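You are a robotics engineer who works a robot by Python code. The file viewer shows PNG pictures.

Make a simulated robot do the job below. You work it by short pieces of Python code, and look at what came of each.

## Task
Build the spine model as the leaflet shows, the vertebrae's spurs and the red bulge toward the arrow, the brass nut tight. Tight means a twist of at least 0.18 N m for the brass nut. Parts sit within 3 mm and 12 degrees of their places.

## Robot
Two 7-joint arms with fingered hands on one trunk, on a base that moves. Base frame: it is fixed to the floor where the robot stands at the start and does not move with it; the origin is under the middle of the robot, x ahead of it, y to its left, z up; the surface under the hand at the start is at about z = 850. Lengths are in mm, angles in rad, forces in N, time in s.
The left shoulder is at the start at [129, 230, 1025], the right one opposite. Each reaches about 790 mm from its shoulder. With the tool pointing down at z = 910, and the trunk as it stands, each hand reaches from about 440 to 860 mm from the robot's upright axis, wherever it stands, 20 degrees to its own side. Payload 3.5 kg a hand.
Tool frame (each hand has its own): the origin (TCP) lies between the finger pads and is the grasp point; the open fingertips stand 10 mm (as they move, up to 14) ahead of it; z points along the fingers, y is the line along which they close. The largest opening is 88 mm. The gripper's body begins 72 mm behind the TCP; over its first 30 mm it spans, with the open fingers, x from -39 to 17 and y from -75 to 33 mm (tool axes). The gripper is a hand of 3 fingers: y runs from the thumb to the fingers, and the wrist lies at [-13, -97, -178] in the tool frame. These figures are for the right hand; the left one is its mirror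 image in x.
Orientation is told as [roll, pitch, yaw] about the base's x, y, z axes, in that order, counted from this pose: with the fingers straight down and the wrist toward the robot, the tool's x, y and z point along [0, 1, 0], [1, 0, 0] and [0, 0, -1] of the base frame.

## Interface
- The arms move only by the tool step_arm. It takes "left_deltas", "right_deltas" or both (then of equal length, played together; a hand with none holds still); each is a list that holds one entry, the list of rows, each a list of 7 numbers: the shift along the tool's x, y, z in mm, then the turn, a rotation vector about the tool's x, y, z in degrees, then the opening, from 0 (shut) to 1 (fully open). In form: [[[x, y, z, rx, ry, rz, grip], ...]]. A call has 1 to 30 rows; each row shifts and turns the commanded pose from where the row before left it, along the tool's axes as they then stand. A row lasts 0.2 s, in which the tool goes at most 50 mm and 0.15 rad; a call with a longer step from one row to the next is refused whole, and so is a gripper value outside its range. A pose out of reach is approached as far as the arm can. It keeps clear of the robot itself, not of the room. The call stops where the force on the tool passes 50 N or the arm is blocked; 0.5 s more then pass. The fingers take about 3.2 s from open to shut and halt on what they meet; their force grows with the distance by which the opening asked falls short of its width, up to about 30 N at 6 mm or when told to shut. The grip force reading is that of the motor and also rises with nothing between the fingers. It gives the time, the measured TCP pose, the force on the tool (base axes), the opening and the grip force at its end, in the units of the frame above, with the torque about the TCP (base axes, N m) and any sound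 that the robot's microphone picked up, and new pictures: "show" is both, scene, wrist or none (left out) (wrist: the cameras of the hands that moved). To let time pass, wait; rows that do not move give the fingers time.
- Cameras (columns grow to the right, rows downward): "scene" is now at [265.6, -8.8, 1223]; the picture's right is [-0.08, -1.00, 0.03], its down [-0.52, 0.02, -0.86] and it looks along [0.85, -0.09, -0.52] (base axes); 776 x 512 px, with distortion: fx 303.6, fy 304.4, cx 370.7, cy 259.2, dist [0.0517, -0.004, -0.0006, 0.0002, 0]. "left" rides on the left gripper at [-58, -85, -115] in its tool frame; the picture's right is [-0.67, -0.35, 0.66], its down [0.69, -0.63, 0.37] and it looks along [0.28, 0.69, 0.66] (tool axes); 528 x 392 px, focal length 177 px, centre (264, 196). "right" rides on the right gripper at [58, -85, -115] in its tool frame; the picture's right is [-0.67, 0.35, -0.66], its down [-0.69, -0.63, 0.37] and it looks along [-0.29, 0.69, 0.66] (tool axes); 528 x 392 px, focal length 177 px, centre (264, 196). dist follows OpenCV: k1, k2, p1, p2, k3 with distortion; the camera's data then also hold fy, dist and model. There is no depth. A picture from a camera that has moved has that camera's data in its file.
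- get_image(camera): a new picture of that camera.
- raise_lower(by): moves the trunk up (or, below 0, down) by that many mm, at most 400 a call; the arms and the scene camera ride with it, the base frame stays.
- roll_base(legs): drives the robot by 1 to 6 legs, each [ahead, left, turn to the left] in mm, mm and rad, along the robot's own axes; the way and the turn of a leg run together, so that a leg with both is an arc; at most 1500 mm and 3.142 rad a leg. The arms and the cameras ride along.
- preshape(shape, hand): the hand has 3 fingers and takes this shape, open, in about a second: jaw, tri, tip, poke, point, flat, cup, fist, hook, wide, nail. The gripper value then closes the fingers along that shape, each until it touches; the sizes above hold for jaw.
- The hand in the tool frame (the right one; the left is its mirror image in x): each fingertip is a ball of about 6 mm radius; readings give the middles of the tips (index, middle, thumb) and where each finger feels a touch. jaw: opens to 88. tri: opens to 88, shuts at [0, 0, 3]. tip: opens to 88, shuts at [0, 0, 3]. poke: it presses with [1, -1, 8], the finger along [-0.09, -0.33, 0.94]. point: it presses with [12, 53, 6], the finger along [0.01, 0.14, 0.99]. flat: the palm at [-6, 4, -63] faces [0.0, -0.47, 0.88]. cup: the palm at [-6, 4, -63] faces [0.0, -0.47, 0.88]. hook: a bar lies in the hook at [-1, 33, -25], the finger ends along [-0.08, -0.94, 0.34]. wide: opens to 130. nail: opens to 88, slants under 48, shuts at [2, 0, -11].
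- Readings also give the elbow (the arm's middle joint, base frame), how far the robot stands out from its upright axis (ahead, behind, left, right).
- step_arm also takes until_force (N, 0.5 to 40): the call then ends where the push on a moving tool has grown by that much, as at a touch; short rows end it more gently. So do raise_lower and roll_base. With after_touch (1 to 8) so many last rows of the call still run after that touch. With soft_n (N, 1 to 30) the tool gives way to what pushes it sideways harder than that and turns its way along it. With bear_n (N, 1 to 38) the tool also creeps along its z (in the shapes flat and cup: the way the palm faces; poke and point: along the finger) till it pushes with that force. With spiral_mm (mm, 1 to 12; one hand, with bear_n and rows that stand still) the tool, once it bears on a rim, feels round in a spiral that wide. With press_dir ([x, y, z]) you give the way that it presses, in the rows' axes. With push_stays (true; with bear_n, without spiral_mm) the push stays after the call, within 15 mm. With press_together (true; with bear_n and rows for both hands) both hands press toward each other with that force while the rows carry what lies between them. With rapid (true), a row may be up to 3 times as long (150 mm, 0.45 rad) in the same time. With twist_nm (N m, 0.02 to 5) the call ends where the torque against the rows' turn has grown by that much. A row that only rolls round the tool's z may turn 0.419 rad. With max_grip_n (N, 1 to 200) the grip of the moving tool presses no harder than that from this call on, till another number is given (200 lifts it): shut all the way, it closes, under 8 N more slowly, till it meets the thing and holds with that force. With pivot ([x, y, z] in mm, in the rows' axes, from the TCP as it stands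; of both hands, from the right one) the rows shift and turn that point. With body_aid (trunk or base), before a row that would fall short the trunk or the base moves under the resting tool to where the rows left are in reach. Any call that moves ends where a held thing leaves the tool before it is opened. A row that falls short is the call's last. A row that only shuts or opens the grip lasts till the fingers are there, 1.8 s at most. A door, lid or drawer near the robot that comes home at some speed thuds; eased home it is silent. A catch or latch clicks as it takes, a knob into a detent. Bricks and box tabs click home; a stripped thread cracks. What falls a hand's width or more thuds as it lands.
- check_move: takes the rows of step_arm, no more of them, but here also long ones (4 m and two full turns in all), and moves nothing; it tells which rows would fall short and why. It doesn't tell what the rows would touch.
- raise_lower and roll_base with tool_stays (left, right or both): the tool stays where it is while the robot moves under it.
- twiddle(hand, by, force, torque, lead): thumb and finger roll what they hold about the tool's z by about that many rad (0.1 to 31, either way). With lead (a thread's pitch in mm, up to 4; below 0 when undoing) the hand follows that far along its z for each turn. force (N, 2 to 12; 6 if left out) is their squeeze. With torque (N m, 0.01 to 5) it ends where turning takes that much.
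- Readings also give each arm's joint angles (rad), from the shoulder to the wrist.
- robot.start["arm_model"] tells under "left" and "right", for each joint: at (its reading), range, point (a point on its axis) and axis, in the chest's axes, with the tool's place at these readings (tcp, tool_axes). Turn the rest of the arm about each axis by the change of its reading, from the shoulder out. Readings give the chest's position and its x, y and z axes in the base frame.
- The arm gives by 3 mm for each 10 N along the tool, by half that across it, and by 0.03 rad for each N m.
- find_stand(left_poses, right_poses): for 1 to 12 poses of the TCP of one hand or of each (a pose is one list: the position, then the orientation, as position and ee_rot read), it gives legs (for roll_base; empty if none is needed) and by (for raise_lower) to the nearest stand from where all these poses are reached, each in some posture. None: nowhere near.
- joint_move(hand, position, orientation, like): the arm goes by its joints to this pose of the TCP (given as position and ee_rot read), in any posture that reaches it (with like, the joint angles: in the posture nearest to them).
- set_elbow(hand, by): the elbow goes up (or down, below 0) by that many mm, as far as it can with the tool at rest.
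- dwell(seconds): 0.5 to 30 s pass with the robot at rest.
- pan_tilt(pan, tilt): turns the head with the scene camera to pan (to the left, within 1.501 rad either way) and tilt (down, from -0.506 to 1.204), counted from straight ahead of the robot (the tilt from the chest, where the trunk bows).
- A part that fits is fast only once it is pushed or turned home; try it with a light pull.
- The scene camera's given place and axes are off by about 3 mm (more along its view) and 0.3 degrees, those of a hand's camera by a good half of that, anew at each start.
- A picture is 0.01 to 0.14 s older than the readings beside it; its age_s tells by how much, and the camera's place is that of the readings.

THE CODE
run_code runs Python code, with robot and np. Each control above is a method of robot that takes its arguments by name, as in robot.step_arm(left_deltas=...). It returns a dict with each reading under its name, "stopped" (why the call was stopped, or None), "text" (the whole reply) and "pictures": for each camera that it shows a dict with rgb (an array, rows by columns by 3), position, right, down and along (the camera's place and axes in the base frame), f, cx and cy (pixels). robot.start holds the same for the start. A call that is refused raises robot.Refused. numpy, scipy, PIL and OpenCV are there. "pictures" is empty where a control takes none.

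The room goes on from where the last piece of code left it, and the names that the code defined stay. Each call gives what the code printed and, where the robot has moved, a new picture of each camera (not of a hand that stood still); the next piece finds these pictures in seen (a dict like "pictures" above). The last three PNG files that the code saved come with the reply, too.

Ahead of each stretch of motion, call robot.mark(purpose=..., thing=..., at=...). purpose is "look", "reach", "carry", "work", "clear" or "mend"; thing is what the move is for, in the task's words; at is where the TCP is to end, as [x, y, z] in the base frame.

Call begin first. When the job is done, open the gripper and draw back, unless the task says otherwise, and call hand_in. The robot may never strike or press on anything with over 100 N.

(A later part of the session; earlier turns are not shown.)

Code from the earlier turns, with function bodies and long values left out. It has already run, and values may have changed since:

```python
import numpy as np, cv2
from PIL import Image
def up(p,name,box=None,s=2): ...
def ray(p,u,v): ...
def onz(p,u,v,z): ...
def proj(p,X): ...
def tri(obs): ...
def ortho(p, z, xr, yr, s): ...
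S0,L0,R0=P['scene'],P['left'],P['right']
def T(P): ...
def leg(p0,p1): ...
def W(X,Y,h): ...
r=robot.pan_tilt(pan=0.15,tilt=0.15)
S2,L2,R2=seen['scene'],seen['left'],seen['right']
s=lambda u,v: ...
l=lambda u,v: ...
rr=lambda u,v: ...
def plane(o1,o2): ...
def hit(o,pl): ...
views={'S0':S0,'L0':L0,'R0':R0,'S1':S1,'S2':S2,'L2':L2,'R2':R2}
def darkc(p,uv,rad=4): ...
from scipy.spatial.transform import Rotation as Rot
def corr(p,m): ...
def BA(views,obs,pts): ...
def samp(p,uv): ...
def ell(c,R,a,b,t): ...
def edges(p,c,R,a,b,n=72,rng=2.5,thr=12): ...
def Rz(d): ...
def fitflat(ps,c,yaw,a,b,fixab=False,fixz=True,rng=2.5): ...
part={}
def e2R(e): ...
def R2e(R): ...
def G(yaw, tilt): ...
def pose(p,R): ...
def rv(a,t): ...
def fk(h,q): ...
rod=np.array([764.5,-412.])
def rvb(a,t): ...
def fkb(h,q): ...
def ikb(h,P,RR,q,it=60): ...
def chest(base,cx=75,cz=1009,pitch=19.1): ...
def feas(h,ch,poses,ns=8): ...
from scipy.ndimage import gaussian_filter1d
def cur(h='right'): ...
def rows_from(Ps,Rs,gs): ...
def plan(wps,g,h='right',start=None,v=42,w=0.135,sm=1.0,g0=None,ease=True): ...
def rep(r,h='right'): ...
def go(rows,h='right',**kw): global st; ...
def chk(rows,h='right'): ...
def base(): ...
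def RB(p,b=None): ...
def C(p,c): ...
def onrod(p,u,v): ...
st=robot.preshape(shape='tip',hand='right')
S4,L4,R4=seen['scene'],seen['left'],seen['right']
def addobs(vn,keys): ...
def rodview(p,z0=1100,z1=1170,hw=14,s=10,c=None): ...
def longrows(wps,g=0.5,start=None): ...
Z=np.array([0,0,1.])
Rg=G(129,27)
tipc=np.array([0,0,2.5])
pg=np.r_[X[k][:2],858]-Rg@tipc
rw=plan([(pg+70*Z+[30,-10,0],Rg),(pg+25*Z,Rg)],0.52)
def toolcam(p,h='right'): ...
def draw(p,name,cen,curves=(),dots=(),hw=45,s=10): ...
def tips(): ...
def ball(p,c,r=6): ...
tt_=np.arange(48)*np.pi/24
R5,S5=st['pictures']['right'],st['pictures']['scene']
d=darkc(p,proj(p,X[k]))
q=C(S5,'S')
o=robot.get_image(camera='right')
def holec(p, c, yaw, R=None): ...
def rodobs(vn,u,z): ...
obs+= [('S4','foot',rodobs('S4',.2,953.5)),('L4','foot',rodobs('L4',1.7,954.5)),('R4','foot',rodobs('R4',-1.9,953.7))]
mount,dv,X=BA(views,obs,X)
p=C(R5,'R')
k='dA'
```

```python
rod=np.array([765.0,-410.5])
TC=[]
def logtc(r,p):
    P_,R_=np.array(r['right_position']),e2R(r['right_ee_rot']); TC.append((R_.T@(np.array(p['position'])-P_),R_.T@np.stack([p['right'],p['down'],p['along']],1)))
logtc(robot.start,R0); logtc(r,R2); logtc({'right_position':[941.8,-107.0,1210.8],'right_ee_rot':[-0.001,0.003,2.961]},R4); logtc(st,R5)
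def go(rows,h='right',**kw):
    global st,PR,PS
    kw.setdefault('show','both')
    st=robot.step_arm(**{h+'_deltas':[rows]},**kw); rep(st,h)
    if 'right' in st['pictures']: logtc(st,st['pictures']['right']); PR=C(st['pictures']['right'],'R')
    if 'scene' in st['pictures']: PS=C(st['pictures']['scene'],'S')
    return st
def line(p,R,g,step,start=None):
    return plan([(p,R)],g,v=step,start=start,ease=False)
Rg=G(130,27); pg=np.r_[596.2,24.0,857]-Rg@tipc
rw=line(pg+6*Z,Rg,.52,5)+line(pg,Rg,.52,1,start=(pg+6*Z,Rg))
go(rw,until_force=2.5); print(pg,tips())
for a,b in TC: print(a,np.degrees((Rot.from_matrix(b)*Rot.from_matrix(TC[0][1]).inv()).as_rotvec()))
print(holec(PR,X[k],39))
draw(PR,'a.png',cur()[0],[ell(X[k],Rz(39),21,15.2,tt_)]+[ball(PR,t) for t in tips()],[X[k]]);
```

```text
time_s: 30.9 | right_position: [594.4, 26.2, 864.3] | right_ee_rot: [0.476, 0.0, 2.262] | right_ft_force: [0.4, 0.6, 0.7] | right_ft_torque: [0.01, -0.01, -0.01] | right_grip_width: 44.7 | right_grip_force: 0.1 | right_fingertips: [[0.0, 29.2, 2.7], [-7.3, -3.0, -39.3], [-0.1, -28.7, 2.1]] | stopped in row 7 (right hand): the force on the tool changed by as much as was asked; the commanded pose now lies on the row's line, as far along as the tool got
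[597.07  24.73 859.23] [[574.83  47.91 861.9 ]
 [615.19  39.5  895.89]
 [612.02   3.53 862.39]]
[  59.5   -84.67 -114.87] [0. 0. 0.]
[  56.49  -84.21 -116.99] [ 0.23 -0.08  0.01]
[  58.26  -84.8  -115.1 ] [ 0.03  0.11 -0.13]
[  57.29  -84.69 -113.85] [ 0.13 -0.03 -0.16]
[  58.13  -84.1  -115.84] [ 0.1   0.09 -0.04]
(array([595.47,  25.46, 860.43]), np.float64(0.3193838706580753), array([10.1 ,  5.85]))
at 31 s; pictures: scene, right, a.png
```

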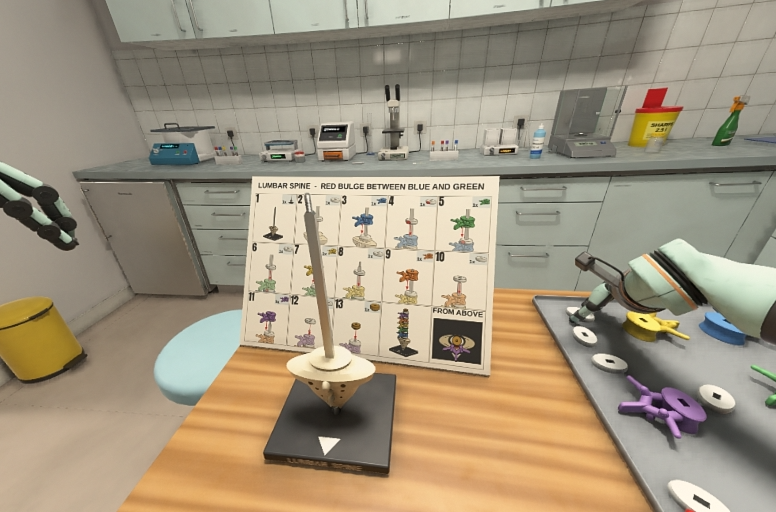

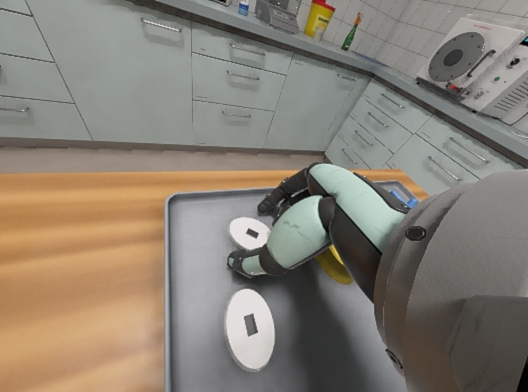

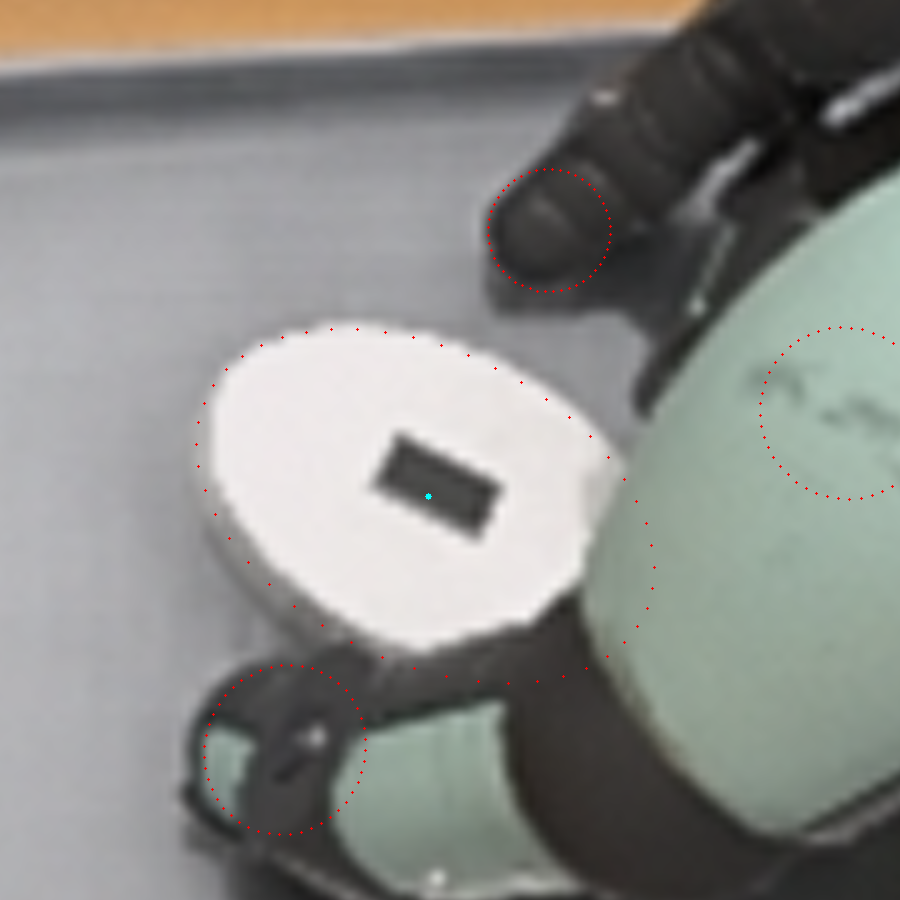

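```python
def orth(R): U,_,Vt=np.linalg.svd(R); return U@Vt
def tcp_from(p):
    t=np.mean([a for a,b in TC],0); Rc=Rot.from_matrix([b for a,b in TC]).mean().as_matrix()
    R_=orth(np.stack([p['right'],p['down'],p['along']],1))@Rc.T; return np.array(p['position'])-R_@t,R_
def snap(left=False):
    global PR,PS,PL,rawR,rawS,rawL,NOW
    rawR=robot.get_image(camera='right')['pictures']['right']; rawS=robot.get_image(camera='scene')['pictures']['scene']
    PR,PS=C(rawR,'R'),C(rawS,'S'); NOW=tcp_from(rawR)
    if left: rawL=robot.get_image(camera='left')['pictures']['left']; PL=C(rawL,'L')
print(st['pictures']['right']['position'],st['pictures']['right']['age_s']); snap(); print(rawR['position'],NOW[0],R2e(NOW[1]))
for kk in ('dA','dB'): print(holec(PR,X[kk],part[kk][3]),X[kk])
for kk in ('dB','dC','purple','dD'): print(holec(PS,X[kk],part[kk][3])[0],X[kk])
print(rawS['position'],S5['position'],S4['position'])
up(rawS,'a.png',(540,225,776,385),6)
```

```text
[649.1 -37.7 993.9] 0.105
[649.1 -37.7 993.9] [594.11  26.43 864.83] [0.48 0.   2.26]
(array([595.48,  25.47, 860.43]), np.float64(0.2828016842289777), array([10.11,  5.85])) [596.06  24.22 860.43]
(array([652.59,  -4.41, 860.56]), np.float64(0.7380360808955886), array([10.5 ,  6.38])) [652.63  -5.43 860.56]
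[652.66  -5.24 860.56] [652.63  -5.43 860.56]
[710.56  -7.55 860.51] [710.38  -8.2  860.51]
[792.16  11.79 877.47] [792.24  11.27 877.47]
[772.9   76.66 860.38] [772.77  76.69 860.38]
[1044.6 -360.6 1228.7] [1044.9 -360.6 1228.8] [1045.9 -360.9 1228.9]
at 31 s; pictures: a.png
```

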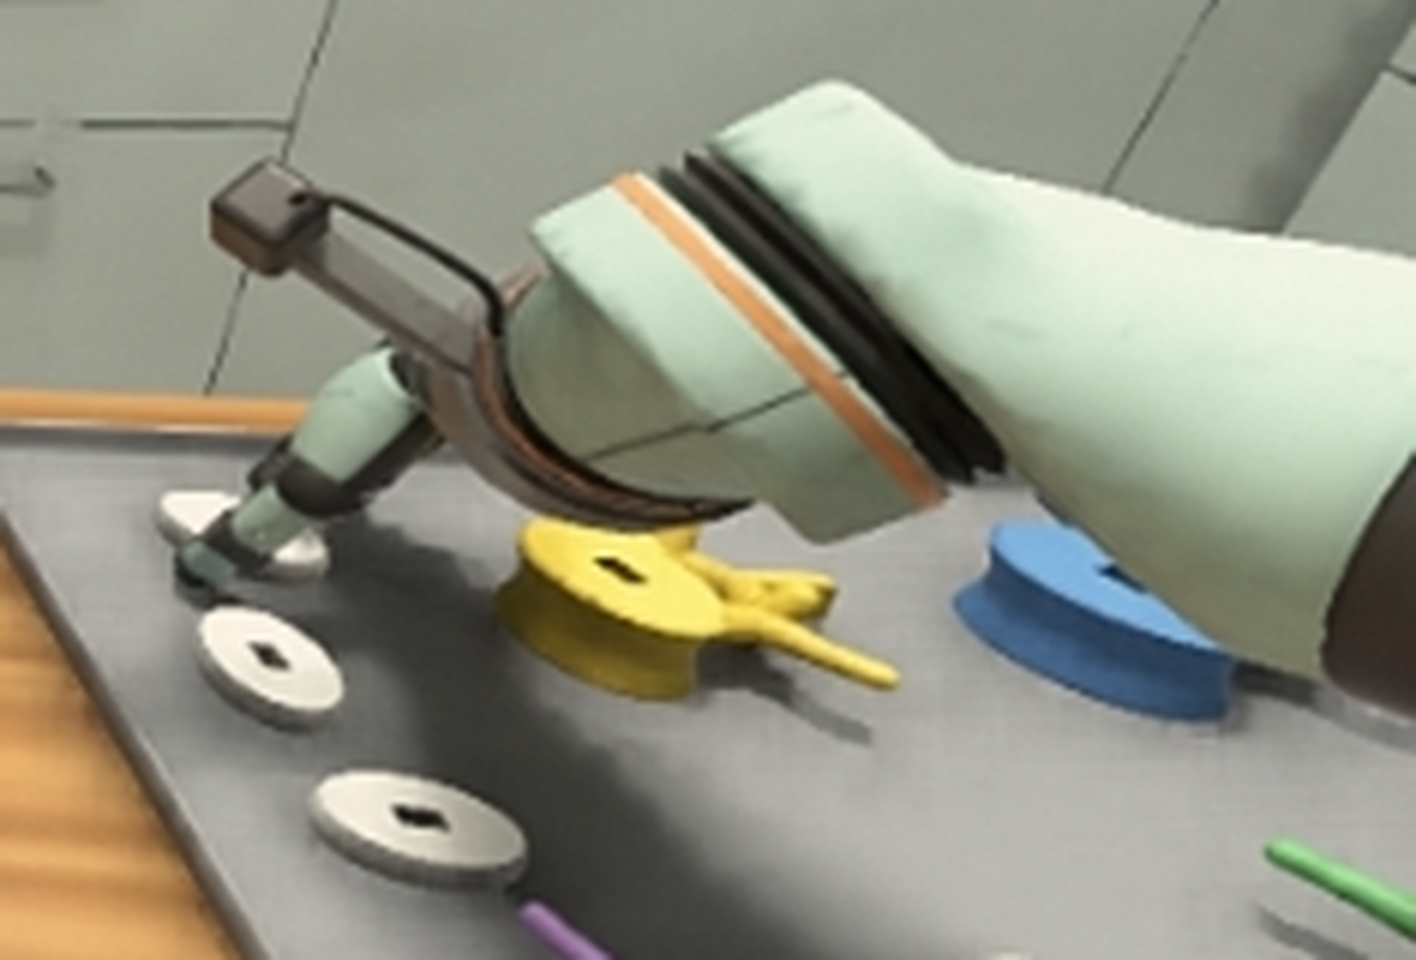

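```python
ims=[]
for p,kk,hw,sc in ((C(S4,'S'),'dC',24,10),(C(S2,'S'),'red',24,10),(C(S4,'S'),'dD',24,10),(C(S0,'S'),'dA',24,10),(C(S0,'S'),'yellow',24,10),(C(S2,'S'),'orange',40,6)):
    yw,a,b=part[kk][3:]
    ims.append(draw(p,None,X[kk]-4*Z,[ell(np.r_[X[kk][:2],z],Rz(yw),a,b,tt_) for z in (X[kk][2],852)],[],hw=hw,s=sc))
Image.fromarray(np.vstack([np.hstack(ims[:3]),np.hstack(ims[3:])])).save('a.png')
```

```text
at 31 s; pictures: a.png
```

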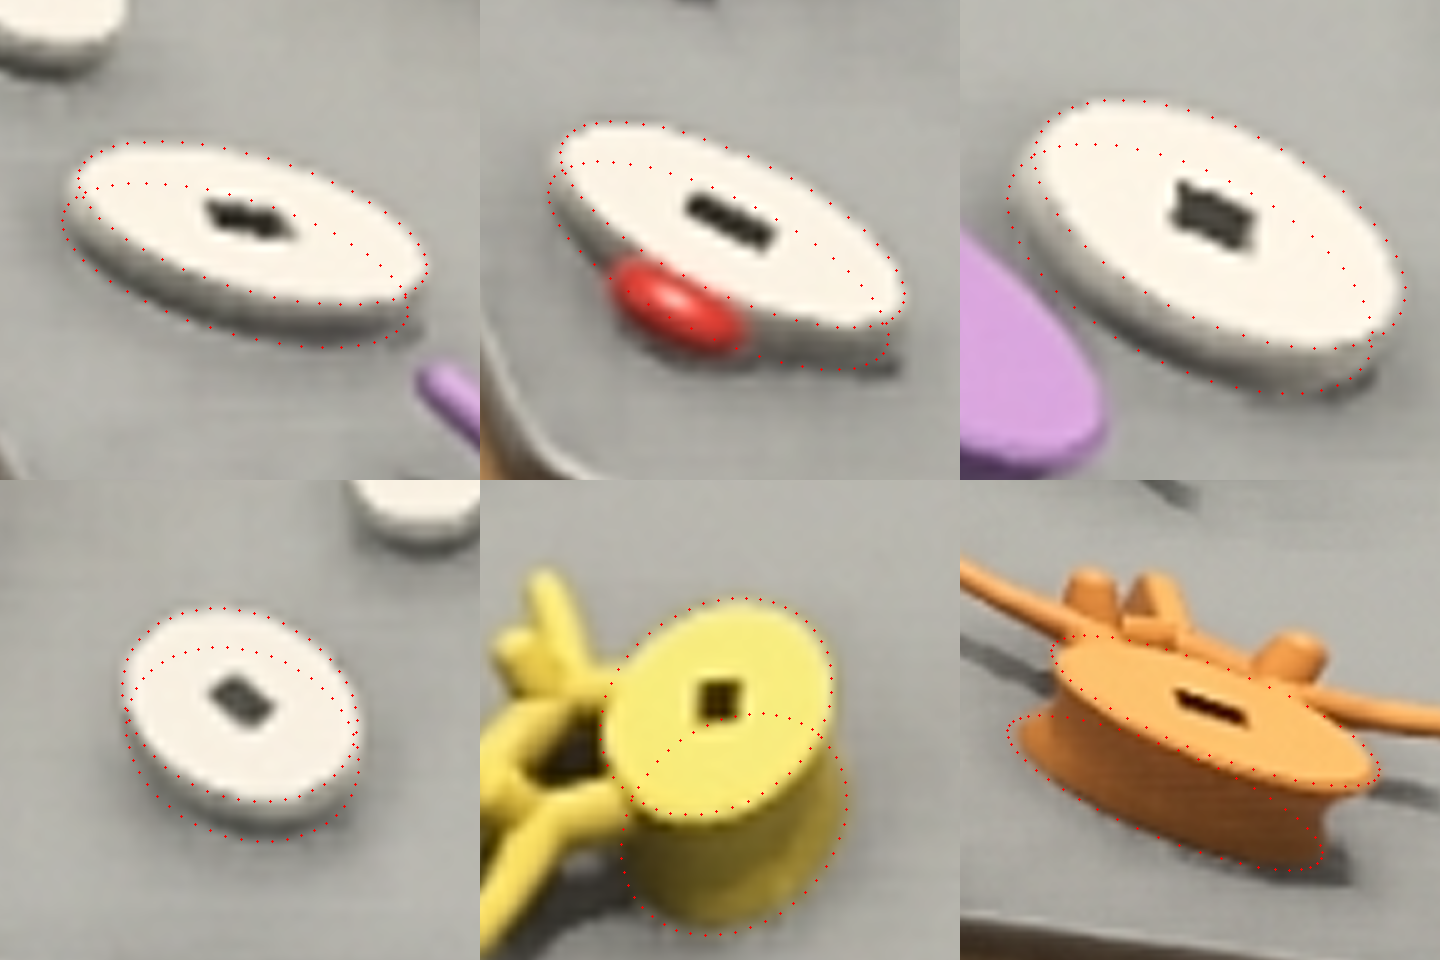

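```python
def rel(d,g,n=1,R=None):
    R=NOW[1] if R is None else R
    return [[*map(float,R.T@np.array(d,float)/n),0,0,0,float(g)]]*n
go(rel([2.3,-.2,-1],.52)+rel([0,0,-4],.52,5),until_force=3.5); snap(); print(NOW[0]); h=holec(PR,X[k],39); print(h,NOW[1].T@(h[0]-NOW[0]))
```

```text
time_s: 32.2 | right_position: [596.8, 25.1, 863.4] | right_ee_rot: [0.478, 0.0, 2.262] | right_ft_force: [-0.6, 0.8, 1.9] | right_ft_torque: [-0.05, -0.01, 0.02] | right_grip_width: 45.1 | right_grip_force: 0.0 | right_fingertips: [[0.0, 29.2, 2.7], [-7.3, -3.0, -39.3], [0.4, -28.4, 1.7]] | right_touch: [-, -, [-4.6, -31.1, 9.2]] | stopped in row 4 (right hand): the force on the tool changed by as much as was asked; the commanded pose now lies on the row's line, as far along as the tool got
[597.06  24.6  863.3 ]
(array([596.31,  24.58, 860.43]), np.float64(0.35378916196378224), array([10.08,  5.9 ])) [-0.8   0.47  2.82]
at 32 s; pictures: scene
```

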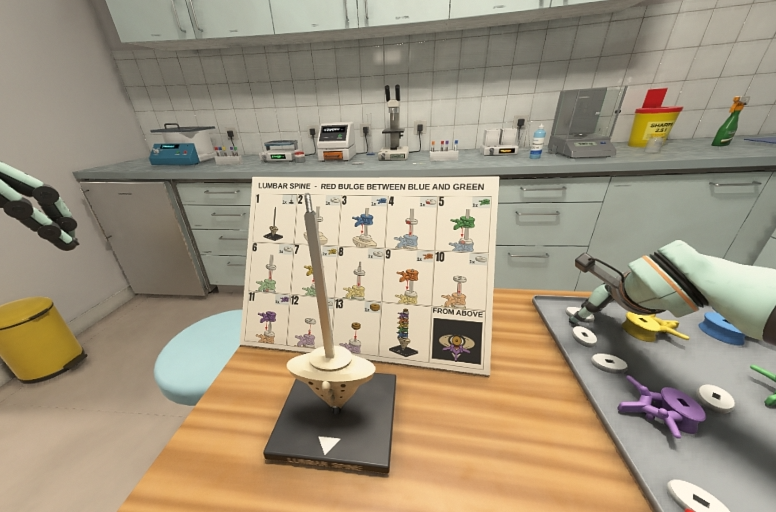

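```python
hx=np.array([np.cos(np.radians(27)),0,np.sin(np.radians(27))])
row=rel([0,0,-.4],.52)[0]; row=row[:3]+list(map(float,2.6*hx))+[.52]
go([row,[0,0,0,0,0,0,0.0],[0,0,0,0,0,0,0.0]],max_grip_n=8); snap(); print(NOW[0]); h=holec(PR,X[k],39); print(h,NOW[1].T@(h[0]-NOW[0]))
draw(PR,'a.png',NOW[0],[ell(h[0],Rz(39),21,15.2,tt_)],[h[0]]);
```

```text
time_s: 34.8 | right_position: [597.5, 25.8, 864.6] | right_ee_rot: [0.471, 0.042, 2.261] | right_ft_force: [-1.1, 2.7, 4.8] | right_mean force: [-0.76, 1.06, 4.01] | right_ft_torque: [0.04, 0.08, 0.01] | right_grip_width: 27.5 | right_grip_force: 7.8 | right_fingertips: [[0.0, 20.3, 2.8], [-6.3, -2.9, -45.4], [0.7, -17.8, 2.0]] | right_touch: [[-0.2, 19.5, 5.8], -, [0.7, -14.2, 2.7]]
[596.93  25.44 865.14]
(array([593.1 ,  26.02, 860.43]), np.float64(1.7668963220011473), array([10.11,  5.75])) [0.23 3.07 5.26]
at 35 s; pictures: scene, right, a.png
```

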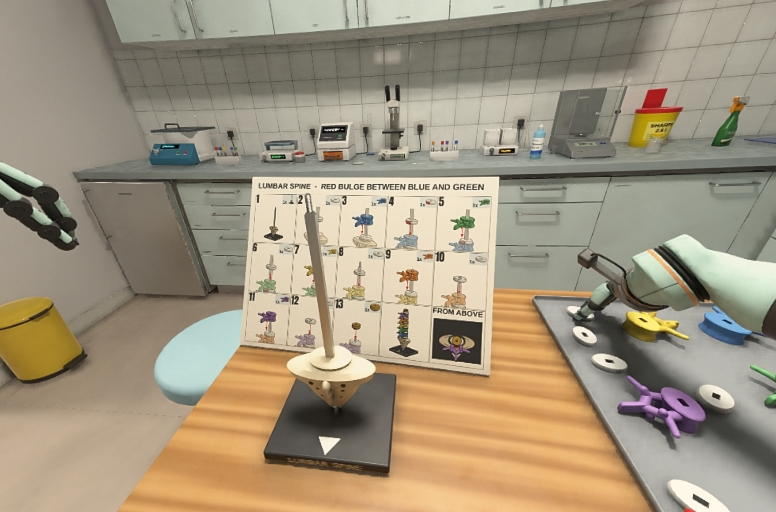

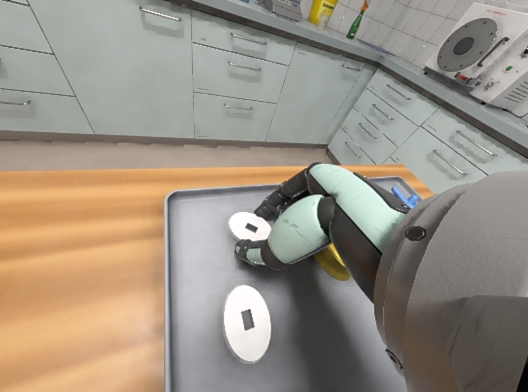

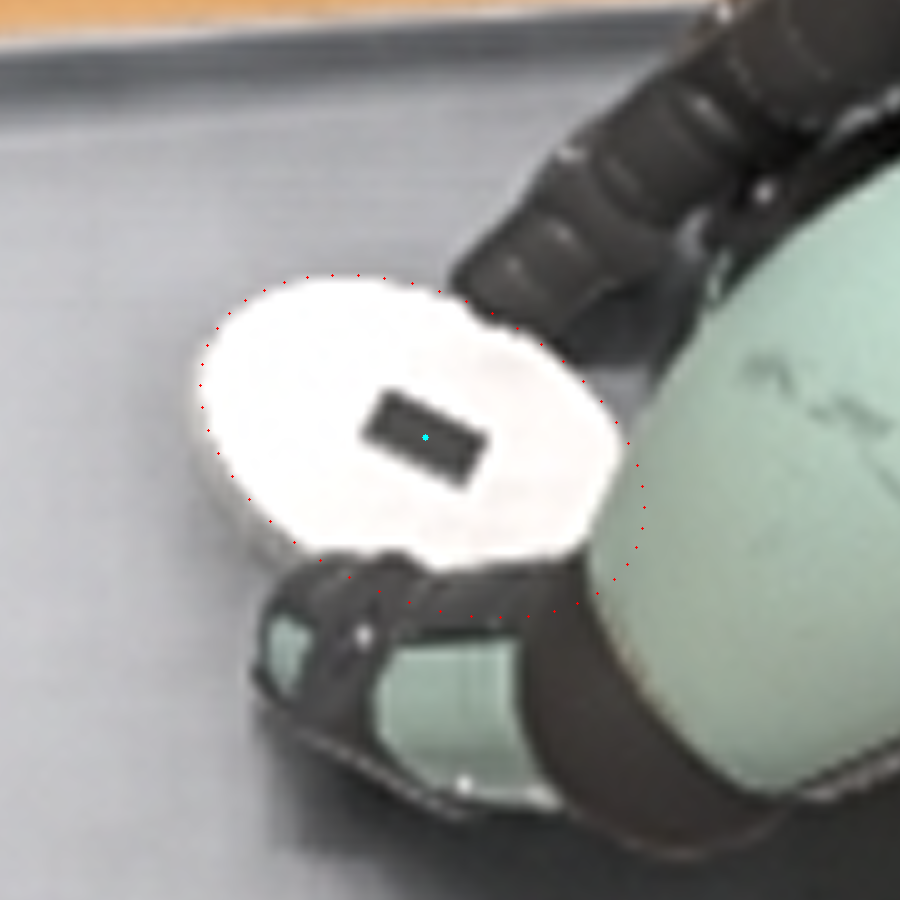

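```python
PR0=PR; N0=NOW; h0=h
robot.mark(purpose="carry",thing="the first white disc",at=[765,-410.5,966])
go(rel([0,0,4],0,2)+rel([0,0,12],0,2)); snap(); print(NOW[0])
ct=N0[1].T@(h0[0]-N0[0]); Rt=N0[1].T@Rz(39.5)
c=NOW[0]+NOW[1]@ct; Rd=NOW[1]@Rt
draw(PR,'a.png',NOW[0],[ell(c,Rd,21,15.2,tt_)],[c]); draw(PS,'b.png',NOW[0],[ell(c,Rd,21,15.2,tt_)],[c],hw=30,s=14);
```

```text
time_s: 36.1 | right_position: [597.6, 24.8, 880.8] | right_ee_rot: [0.47, 0.043, 2.26] | right_ft_force: [-0.2, 0.6, 0.0] | right_ft_torque: [0.01, 0.02, -0.01] | right_grip_width: 28.3 | right_grip_force: 3.6 | right_fingertips: [[0.6, 21.1, 3.2], [-6.7, -2.5, -47.8], [-0.4, -19.5, 2.0]] | right_touch: [[0.5, 16.9, 4.0], -, [-0.4, -14.4, 3.6]]
[597.31  25.35 879.  ]
at 36 s; pictures: scene, right, a.png, b.png
```

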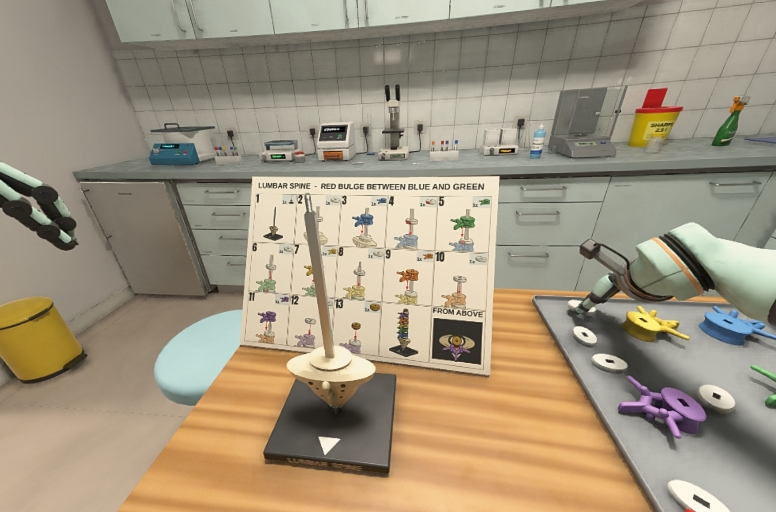

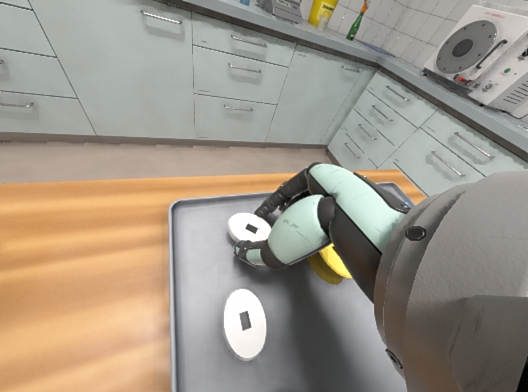

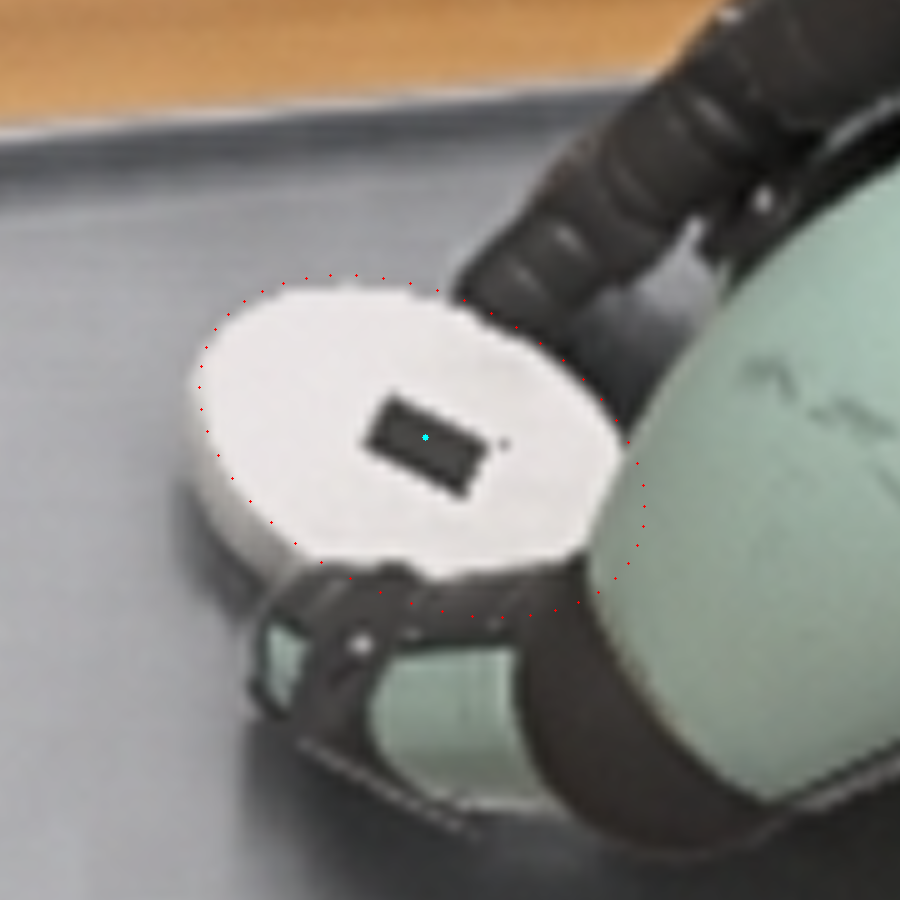

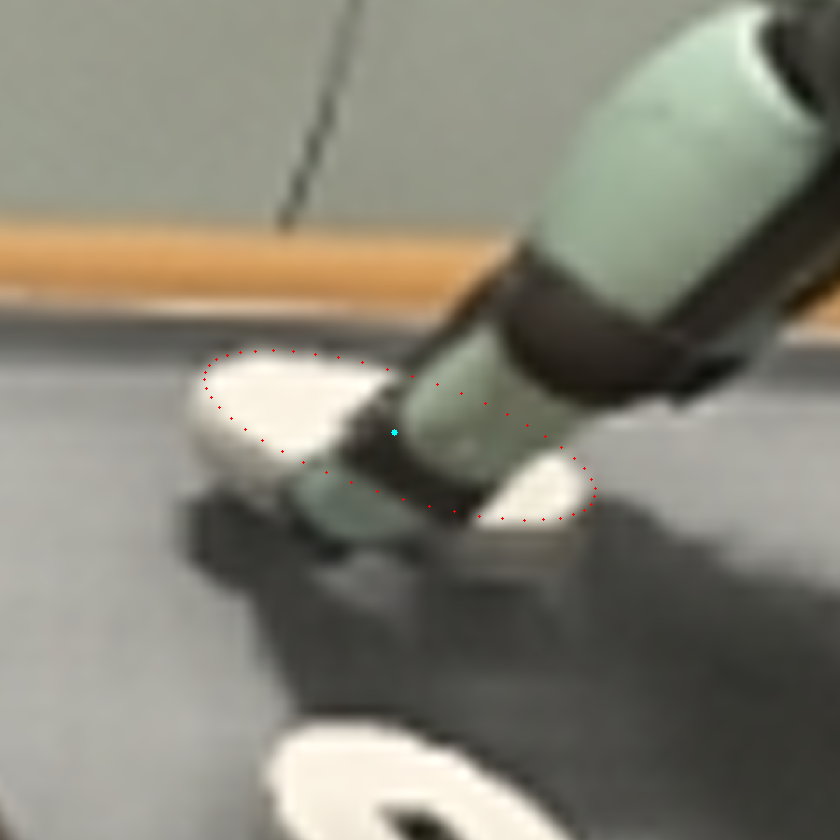

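```python
YAW=-10.2
ct=np.array([0,1.3,3.7]); h=holec(PR,NOW[0]+NOW[1]@ct,0,Rd); print(h,NOW[1].T@(h[0]-NOW[0]))
Rt=N0[1].T@Rz(40)
Rp=Rz(YAW+90)@Rt.T; pp=np.r_[rod,1174]-Rp@ct
rw=plan([(NOW[0]+[25,0,60],NOW[1]),([770,-170,1130],Rp),(pp+[0,70,22],Rp),(pp,Rp)],0,start=NOW,v=38); print(len(rw))
go(rw); snap(True); print(NOW[0],pp,R2e(NOW[1]),R2e(Rp))
def three(c,Rd,a,b,th,name='a.png',hw=(40,40,24)):
    cs=[ell(c,Rd,a,b,tt_),ell(c-Rd[:,2]*th,Rd,a,b,tt_)[::2]]; ds=[c,np.r_[rod,1151]]
    cen=c-Rd[:,2]*th*.9
    ims=[cv2.resize(draw(p,None,cen,cs,ds,hw=w,s=int(round(360/w))),(720,720)) for p,w in zip((PR,PS,PL),hw)]
    rv_=cv2.resize(np.hstack([rodview(PS,1120,1192,18),rodview(PL,1120,1192,18)]),(720,720))
    Image.fromarray(np.vstack([np.hstack(ims[:2]),np.hstack([ims[2],rv_])])).save(name)
three(NOW[0]+NOW[1]@ct,NOW[1]@Rt,21,15.2,8.5)
```

```text
(array([594.85,  25.02, 875.64]), np.float64(-0.3231302363663198), array([9.85, 6.07])) [0.39 1.46 3.89]
18
time_s: 40.7 | right_position: [771.8, -408.7, 1177.0] | right_ee_rot: [0.47, 0.035, 2.958] | right_ft_force: [-0.7, -0.2, -0.5] | right_ft_torque: [0.01, 0.02, 0.01] | right_grip_width: 28.2 | right_grip_force: 3.4 | right_fingertips: [[-0.2, 20.2, 2.9], [-6.7, -2.5, -47.8], [-0.4, -19.5, 2.0]] | right_touch: [[-0.1, 16.1, 3.0], -, [0.0, -13.7, 2.9]]
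[ 771.3  -409.61 1177.71] [ 766.45 -409.07 1177.35] [0.47 0.03 2.96] [0.47 0.04 2.96]
at 41 s; pictures: scene, right, a.png
```

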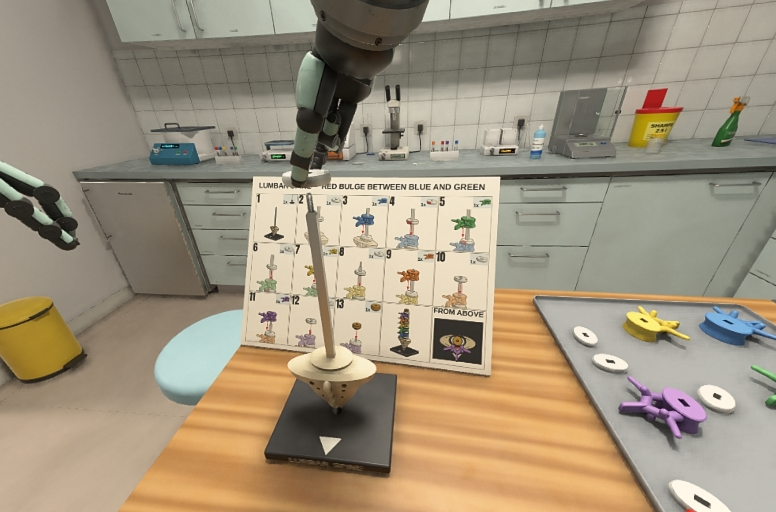

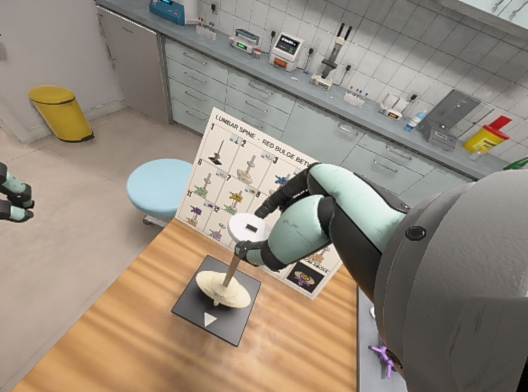

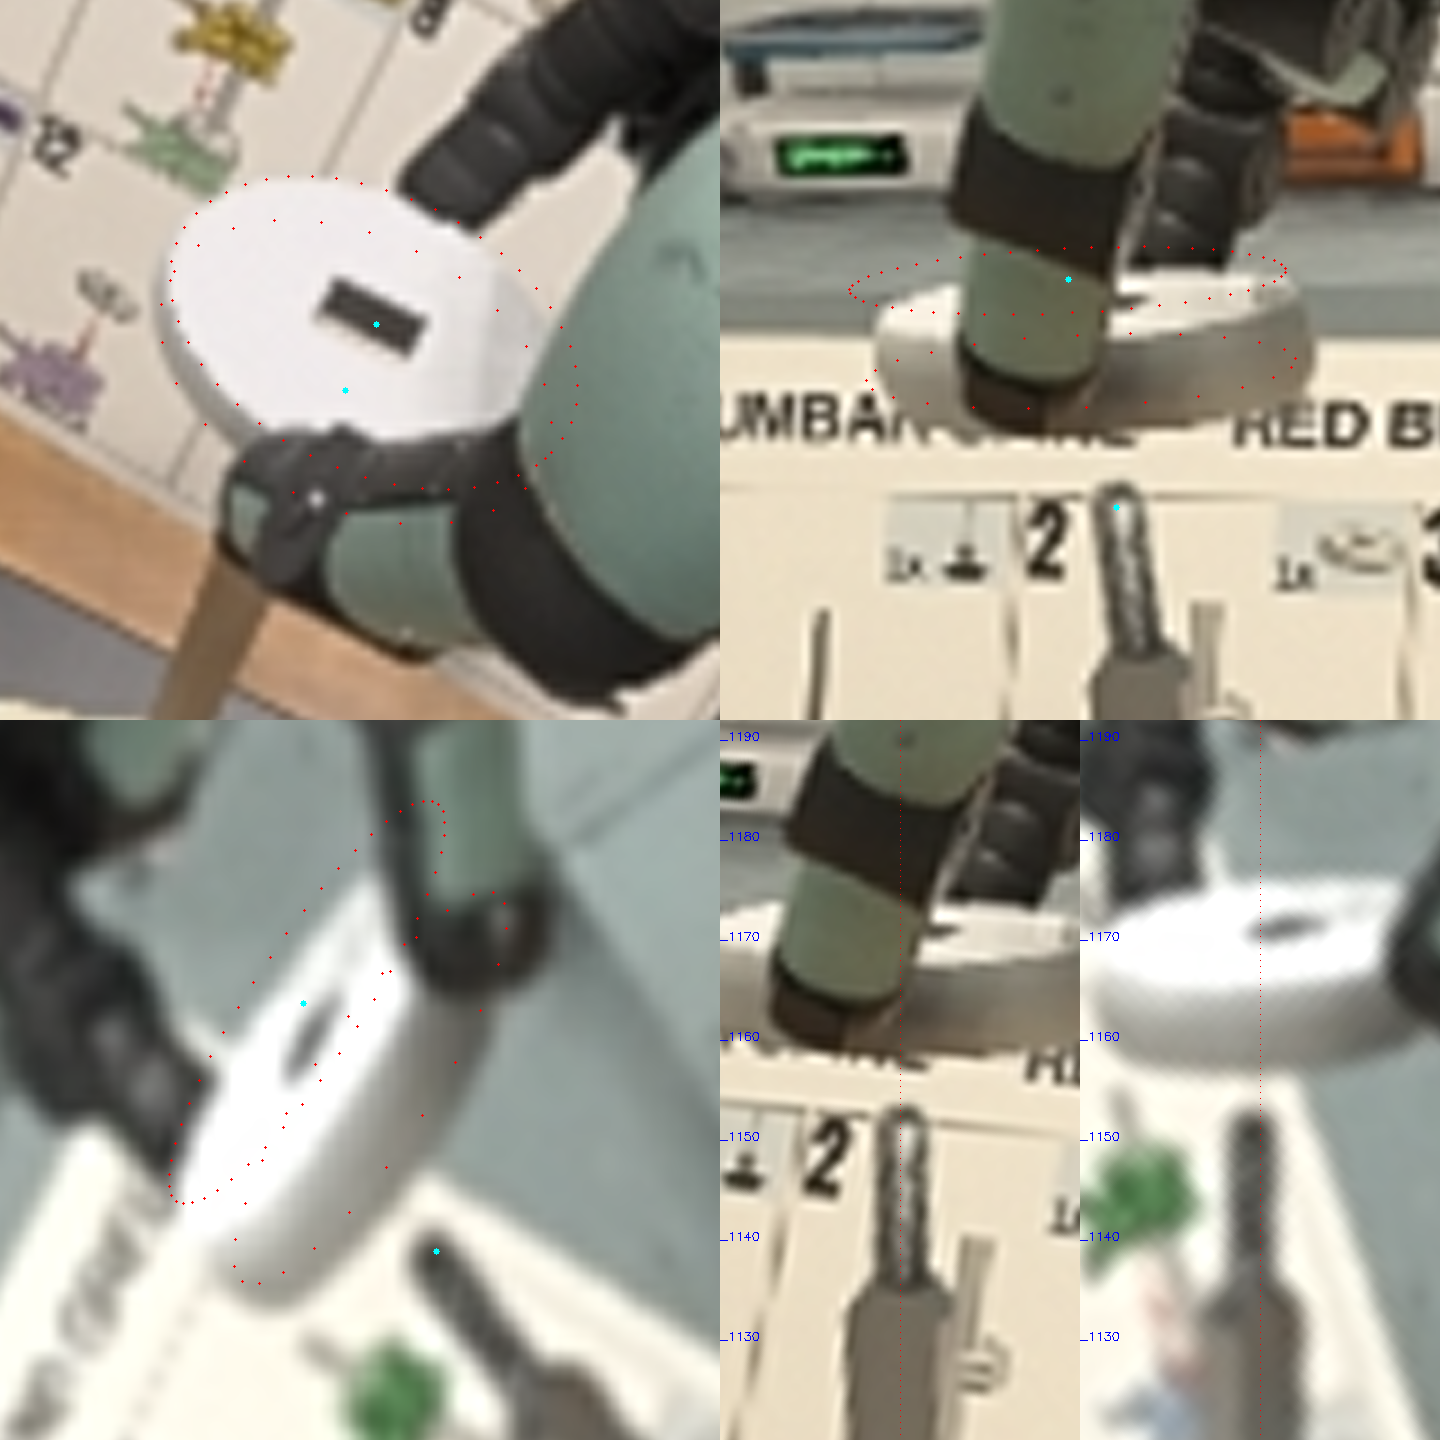

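```python
def rvec(p):
    d=np.r_[rod-np.array(p['position'])[:2],0]; d/=np.linalg.norm(d); return np.array([d[1],-d[0],0])
def prof(p,z0,z1,hw=32):
    us=np.arange(-hw,hw+.01,.1); Zs,U=np.meshgrid(np.arange(z0,z1,.25),us,indexing='ij')
    return us,samp(p,proj(p,np.r_[rod,0]+U[...,None]*rvec(p)+Zs[...,None]*Z)).mean(0)
def edge1(us,pr,lo,hi):
    g=np.linalg.norm(gaussian_filter1d(pr,5,axis=0,order=1),axis=1); m=(us>=lo)&(us<=hi); return us[m][g[m].argmax()]
def span(p,z0,z1,c,half,tol=2.5):
    us,pr=prof(p,z0,z1,40); a,b=edge1(us,pr,c-half-tol,c-half+tol),edge1(us,pr,c+half-tol,c+half+tol); return round((a+b)/2,2),round(b-a,2)
def rod2(z0=1125,z1=1185,hw=34,name='b.png',s=12):
    ims=[]
    for p in (PS,PL):
        im=rodview(p,z0,z1,hw,s)
        for u in range(-30,31,5): cv2.line(im,(int((u+hw)*s),0),(int((u+hw)*s),10),(255,0,0),1); cv2.putText(im,str(u),(int((u+hw)*s)-8,24),0,.4,(255,0,0))
        ims.append(im)
    Image.fromarray(np.vstack(ims)).save(name)
def off(uS,uL): return np.linalg.solve(np.array([rvec(PS)[:2],rvec(PL)[:2]]),[uS,uL])
rod2(); print(rvec(PS),rvec(PL),rvec(PR))
print('stud S',span(PS,1140,1149,0,2.6,1.3),'stud L',span(PL,1138,1150,-.5,2.5,1.5),'rod L',span(PL,1122,1130,-.5,5,1.5),'disc S',span(PS,1166,1169,0,21.5),'rod R',span(PR,1040,1090,0,4.6,2.5))
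for nm,p in (('L',PL),('R',PR)):
    hh=holec(p,np.array([768,-409,1171.]),YAW+90); print(nm,hh,(hh[0][:2]-rod)@rvec(p)[:2]); globals()['uv'+nm]=proj(p,hh[0])
print(tri([(PL,*uvL),(PR,*uvR)]))
```

```text
[-0.17  0.98  0.  ] [0.83 0.56 0.  ] [0.13 0.99 0.  ]
stud S (np.float64(0.15), np.float64(5.3)) stud L (np.float64(-0.8), np.float64(4.8)) rod L (np.float64(-1.3), np.float64(11.4)) disc S (np.float64(0.2), np.float64(42.0)) rod R (np.float64(-2.15), np.float64(9.9))
L (array([ 766.52, -408.21, 1171.  ]), np.float64(25.328186830661796), array([9.36, 6.73])) 2.545939314731639
R (array([ 767.12, -411.36, 1171.  ]), np.float64(0.7939868365498898), array([10.03,  4.75])) -0.5680159283301395
(array([ 768.2 , -411.31, 1172.12]), [array([-0.3,  0.1]), array([0. , 0.4])])
at 41 s; pictures: b.png
```

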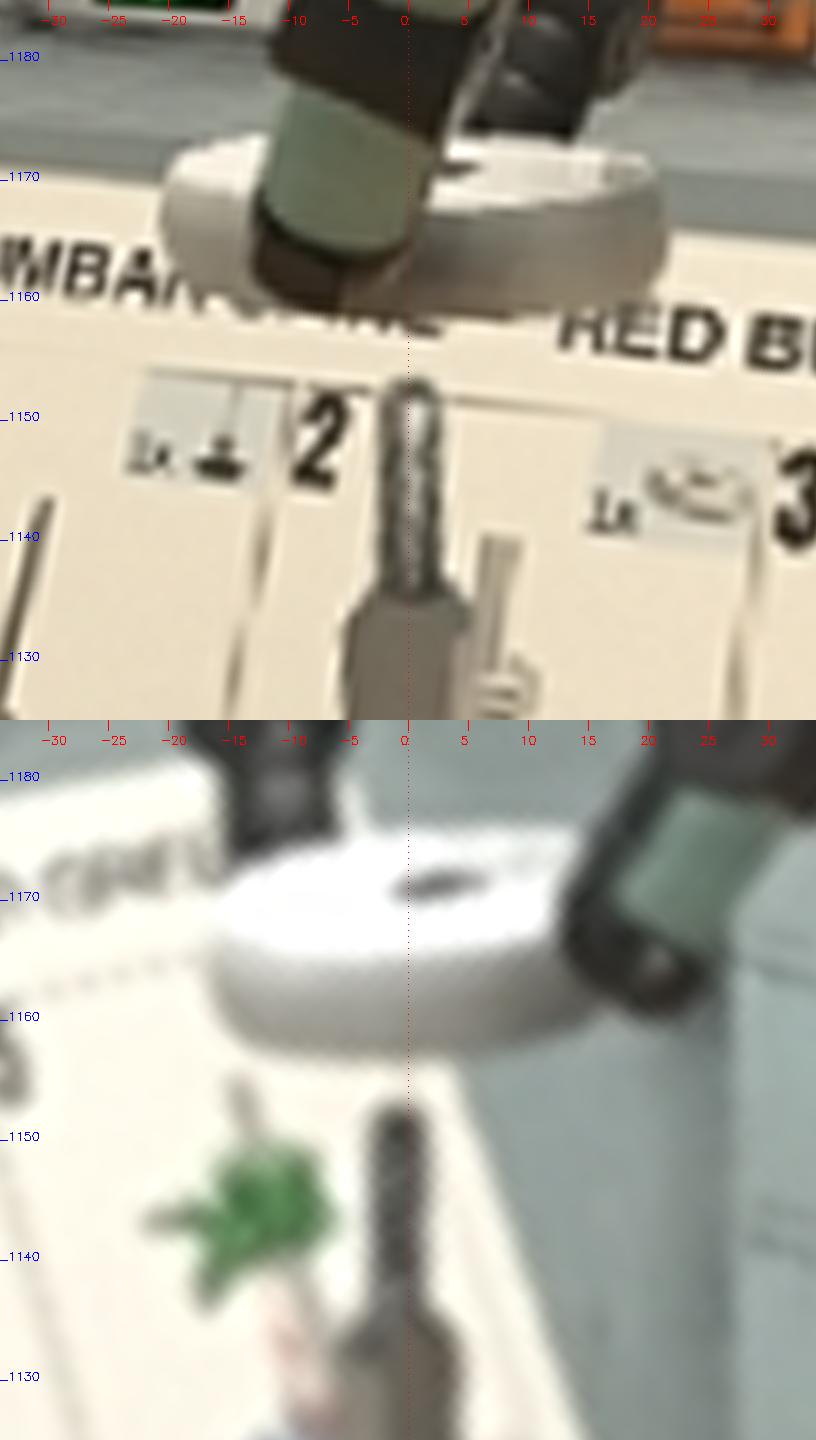

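```python
def measdisc(zt):
    sS,sL=span(PS,1140,1147,0,2.6,1.5),span(PL,1138,1146,-.5,2.5,1.8)
    dS=span(PS,zt-5.5,zt-3,0,21.3,4); hh=holec(PL,np.r_[rod,zt],YAW+90); uL=(hh[0][:2]-rod)@rvec(PL)[:2]
    hR=holec(PR,np.r_[rod,zt],YAW+90); uR=(hR[0][:2]-rod)@rvec(PR)[:2]-span(PR,1040,1090,0,4.8,3)[0]
    o=off(dS[0]-sS[0],uL-sL[0]); zz=onrod(PL,*proj(PL,hh[0]))[2]
    print('stud',np.array([sS,sL]).ravel(),'disc',np.array(dS),round(uL,2),'ztop',round(zz,1),'offset',o,'R check',round(uR,2),round(o@rvec(PR)[:2],2),'yaw err',round(hR[1],1)); return o
N1=NOW
go(rel([-3.5,-.9,-5.5],0,3)); snap(True); print(NOW[0],NOW[0]-N1[0]); o=measdisc(1165.5); rod2()
```

```text
time_s: 41.7 | right_position: [766.6, -411.0, 1172.3] | right_ee_rot: [0.47, 0.035, 2.958] | right_ft_force: [0.4, 0.8, 0.4] | right_ft_torque: [-0.02, 0.03, 0.0] | right_grip_width: 28.2 | right_grip_force: 3.6 | right_fingertips: [[-0.2, 20.2, 2.9], [-6.6, -2.0, -46.4], [-0.4, -19.5, 2.0]] | right_touch: [[-0.1, 16.5, 3.3], -, [0.0, -15.0, 2.8]]
[ 766.58 -409.79 1171.37] [-4.71 -0.18 -6.34]
stud [ 0.    5.4  -1.05  4.5 ] disc [ 0.15 42.7 ] -0.8 ztop 1166.1 offset [0.17 0.18] R check 0.6 0.21 yaw err 0.8
at 42 s; pictures: scene, right, b.png
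```

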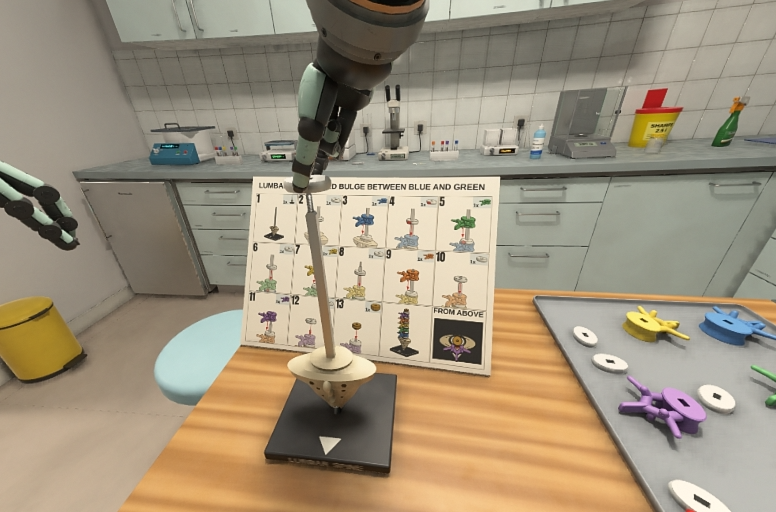

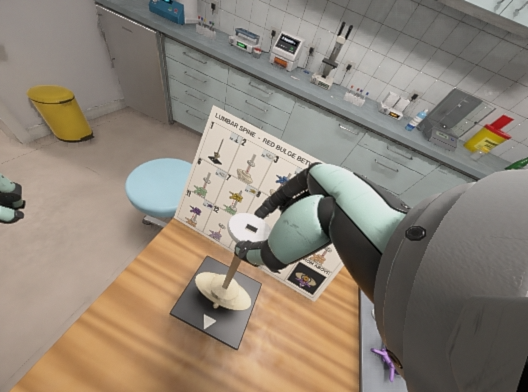

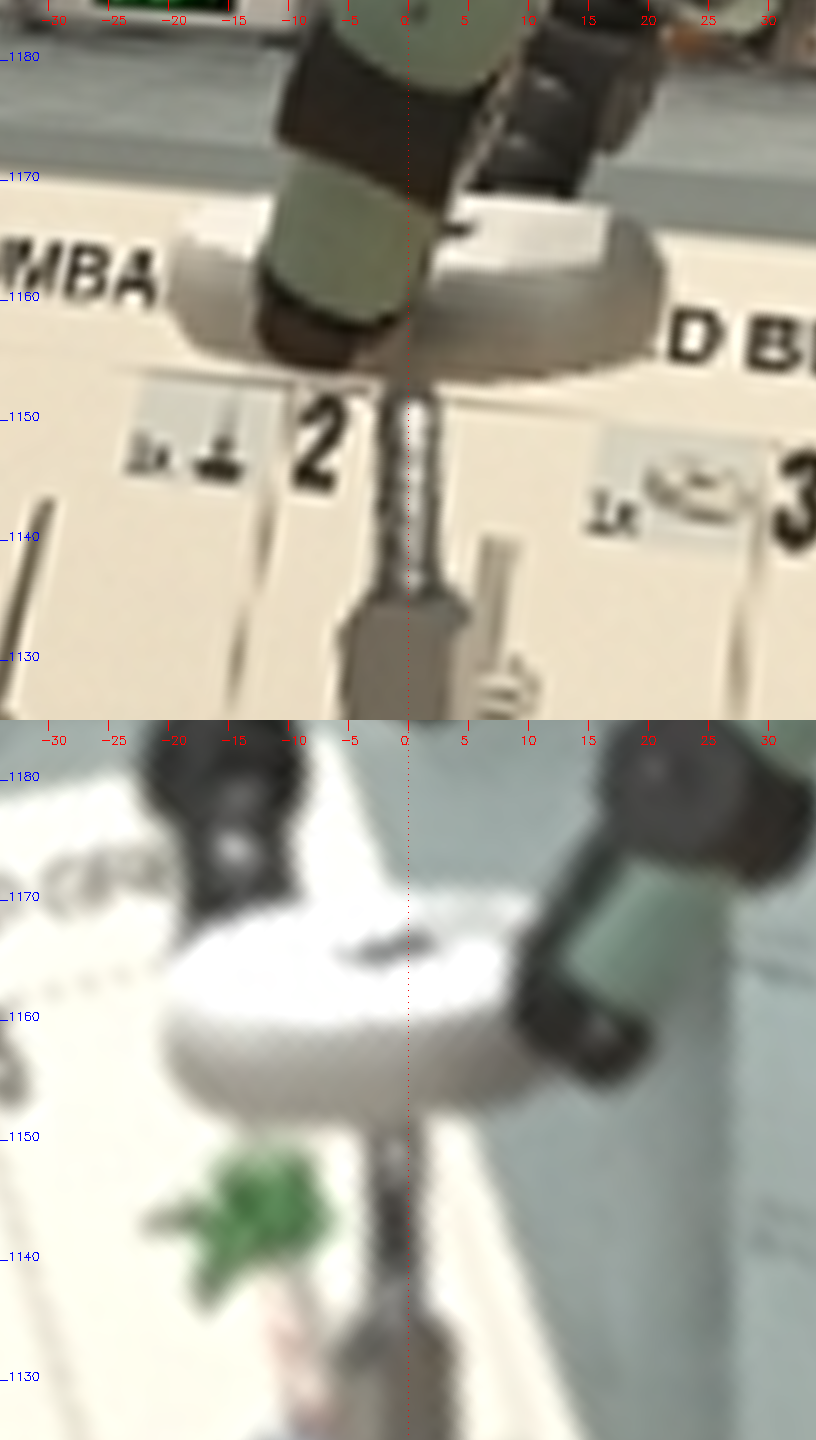

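```python
N1=NOW
go(rel([-.1,-.2,-19],0,6),until_force=3); snap(True); print(NOW[0],NOW[0]-N1[0])
three(np.r_[rod,1147],Rz(YAW+90),21,15.2,8.5)
```

```text
time_s: 43.1 | right_position: [765.6, -409.6, 1163.8] | right_ee_rot: [0.47, 0.035, 2.958] | right_ft_force: [1.0, 0.0, -1.4] | right_ft_torque: [0.0, 0.03, -0.03] | right_grip_width: 28.2 | right_grip_force: 4.5 | right_fingertips: [[-0.2, 20.2, 2.9], [-7.0, -1.3, -47.0], [-0.7, -20.3, 1.7]] | right_touch: [[0.6, 15.8, 2.8], -, [-0.7, -15.0, 3.1]] | stopped in row 4 (right hand): the force on the tool changed by as much as was asked; the commanded pose now lies on the row's line, as far along as the tool got
[ 766.9  -410.75 1164.87] [ 0.32 -0.96 -6.5 ]
at 43 s; pictures: scene, right, a.png
```

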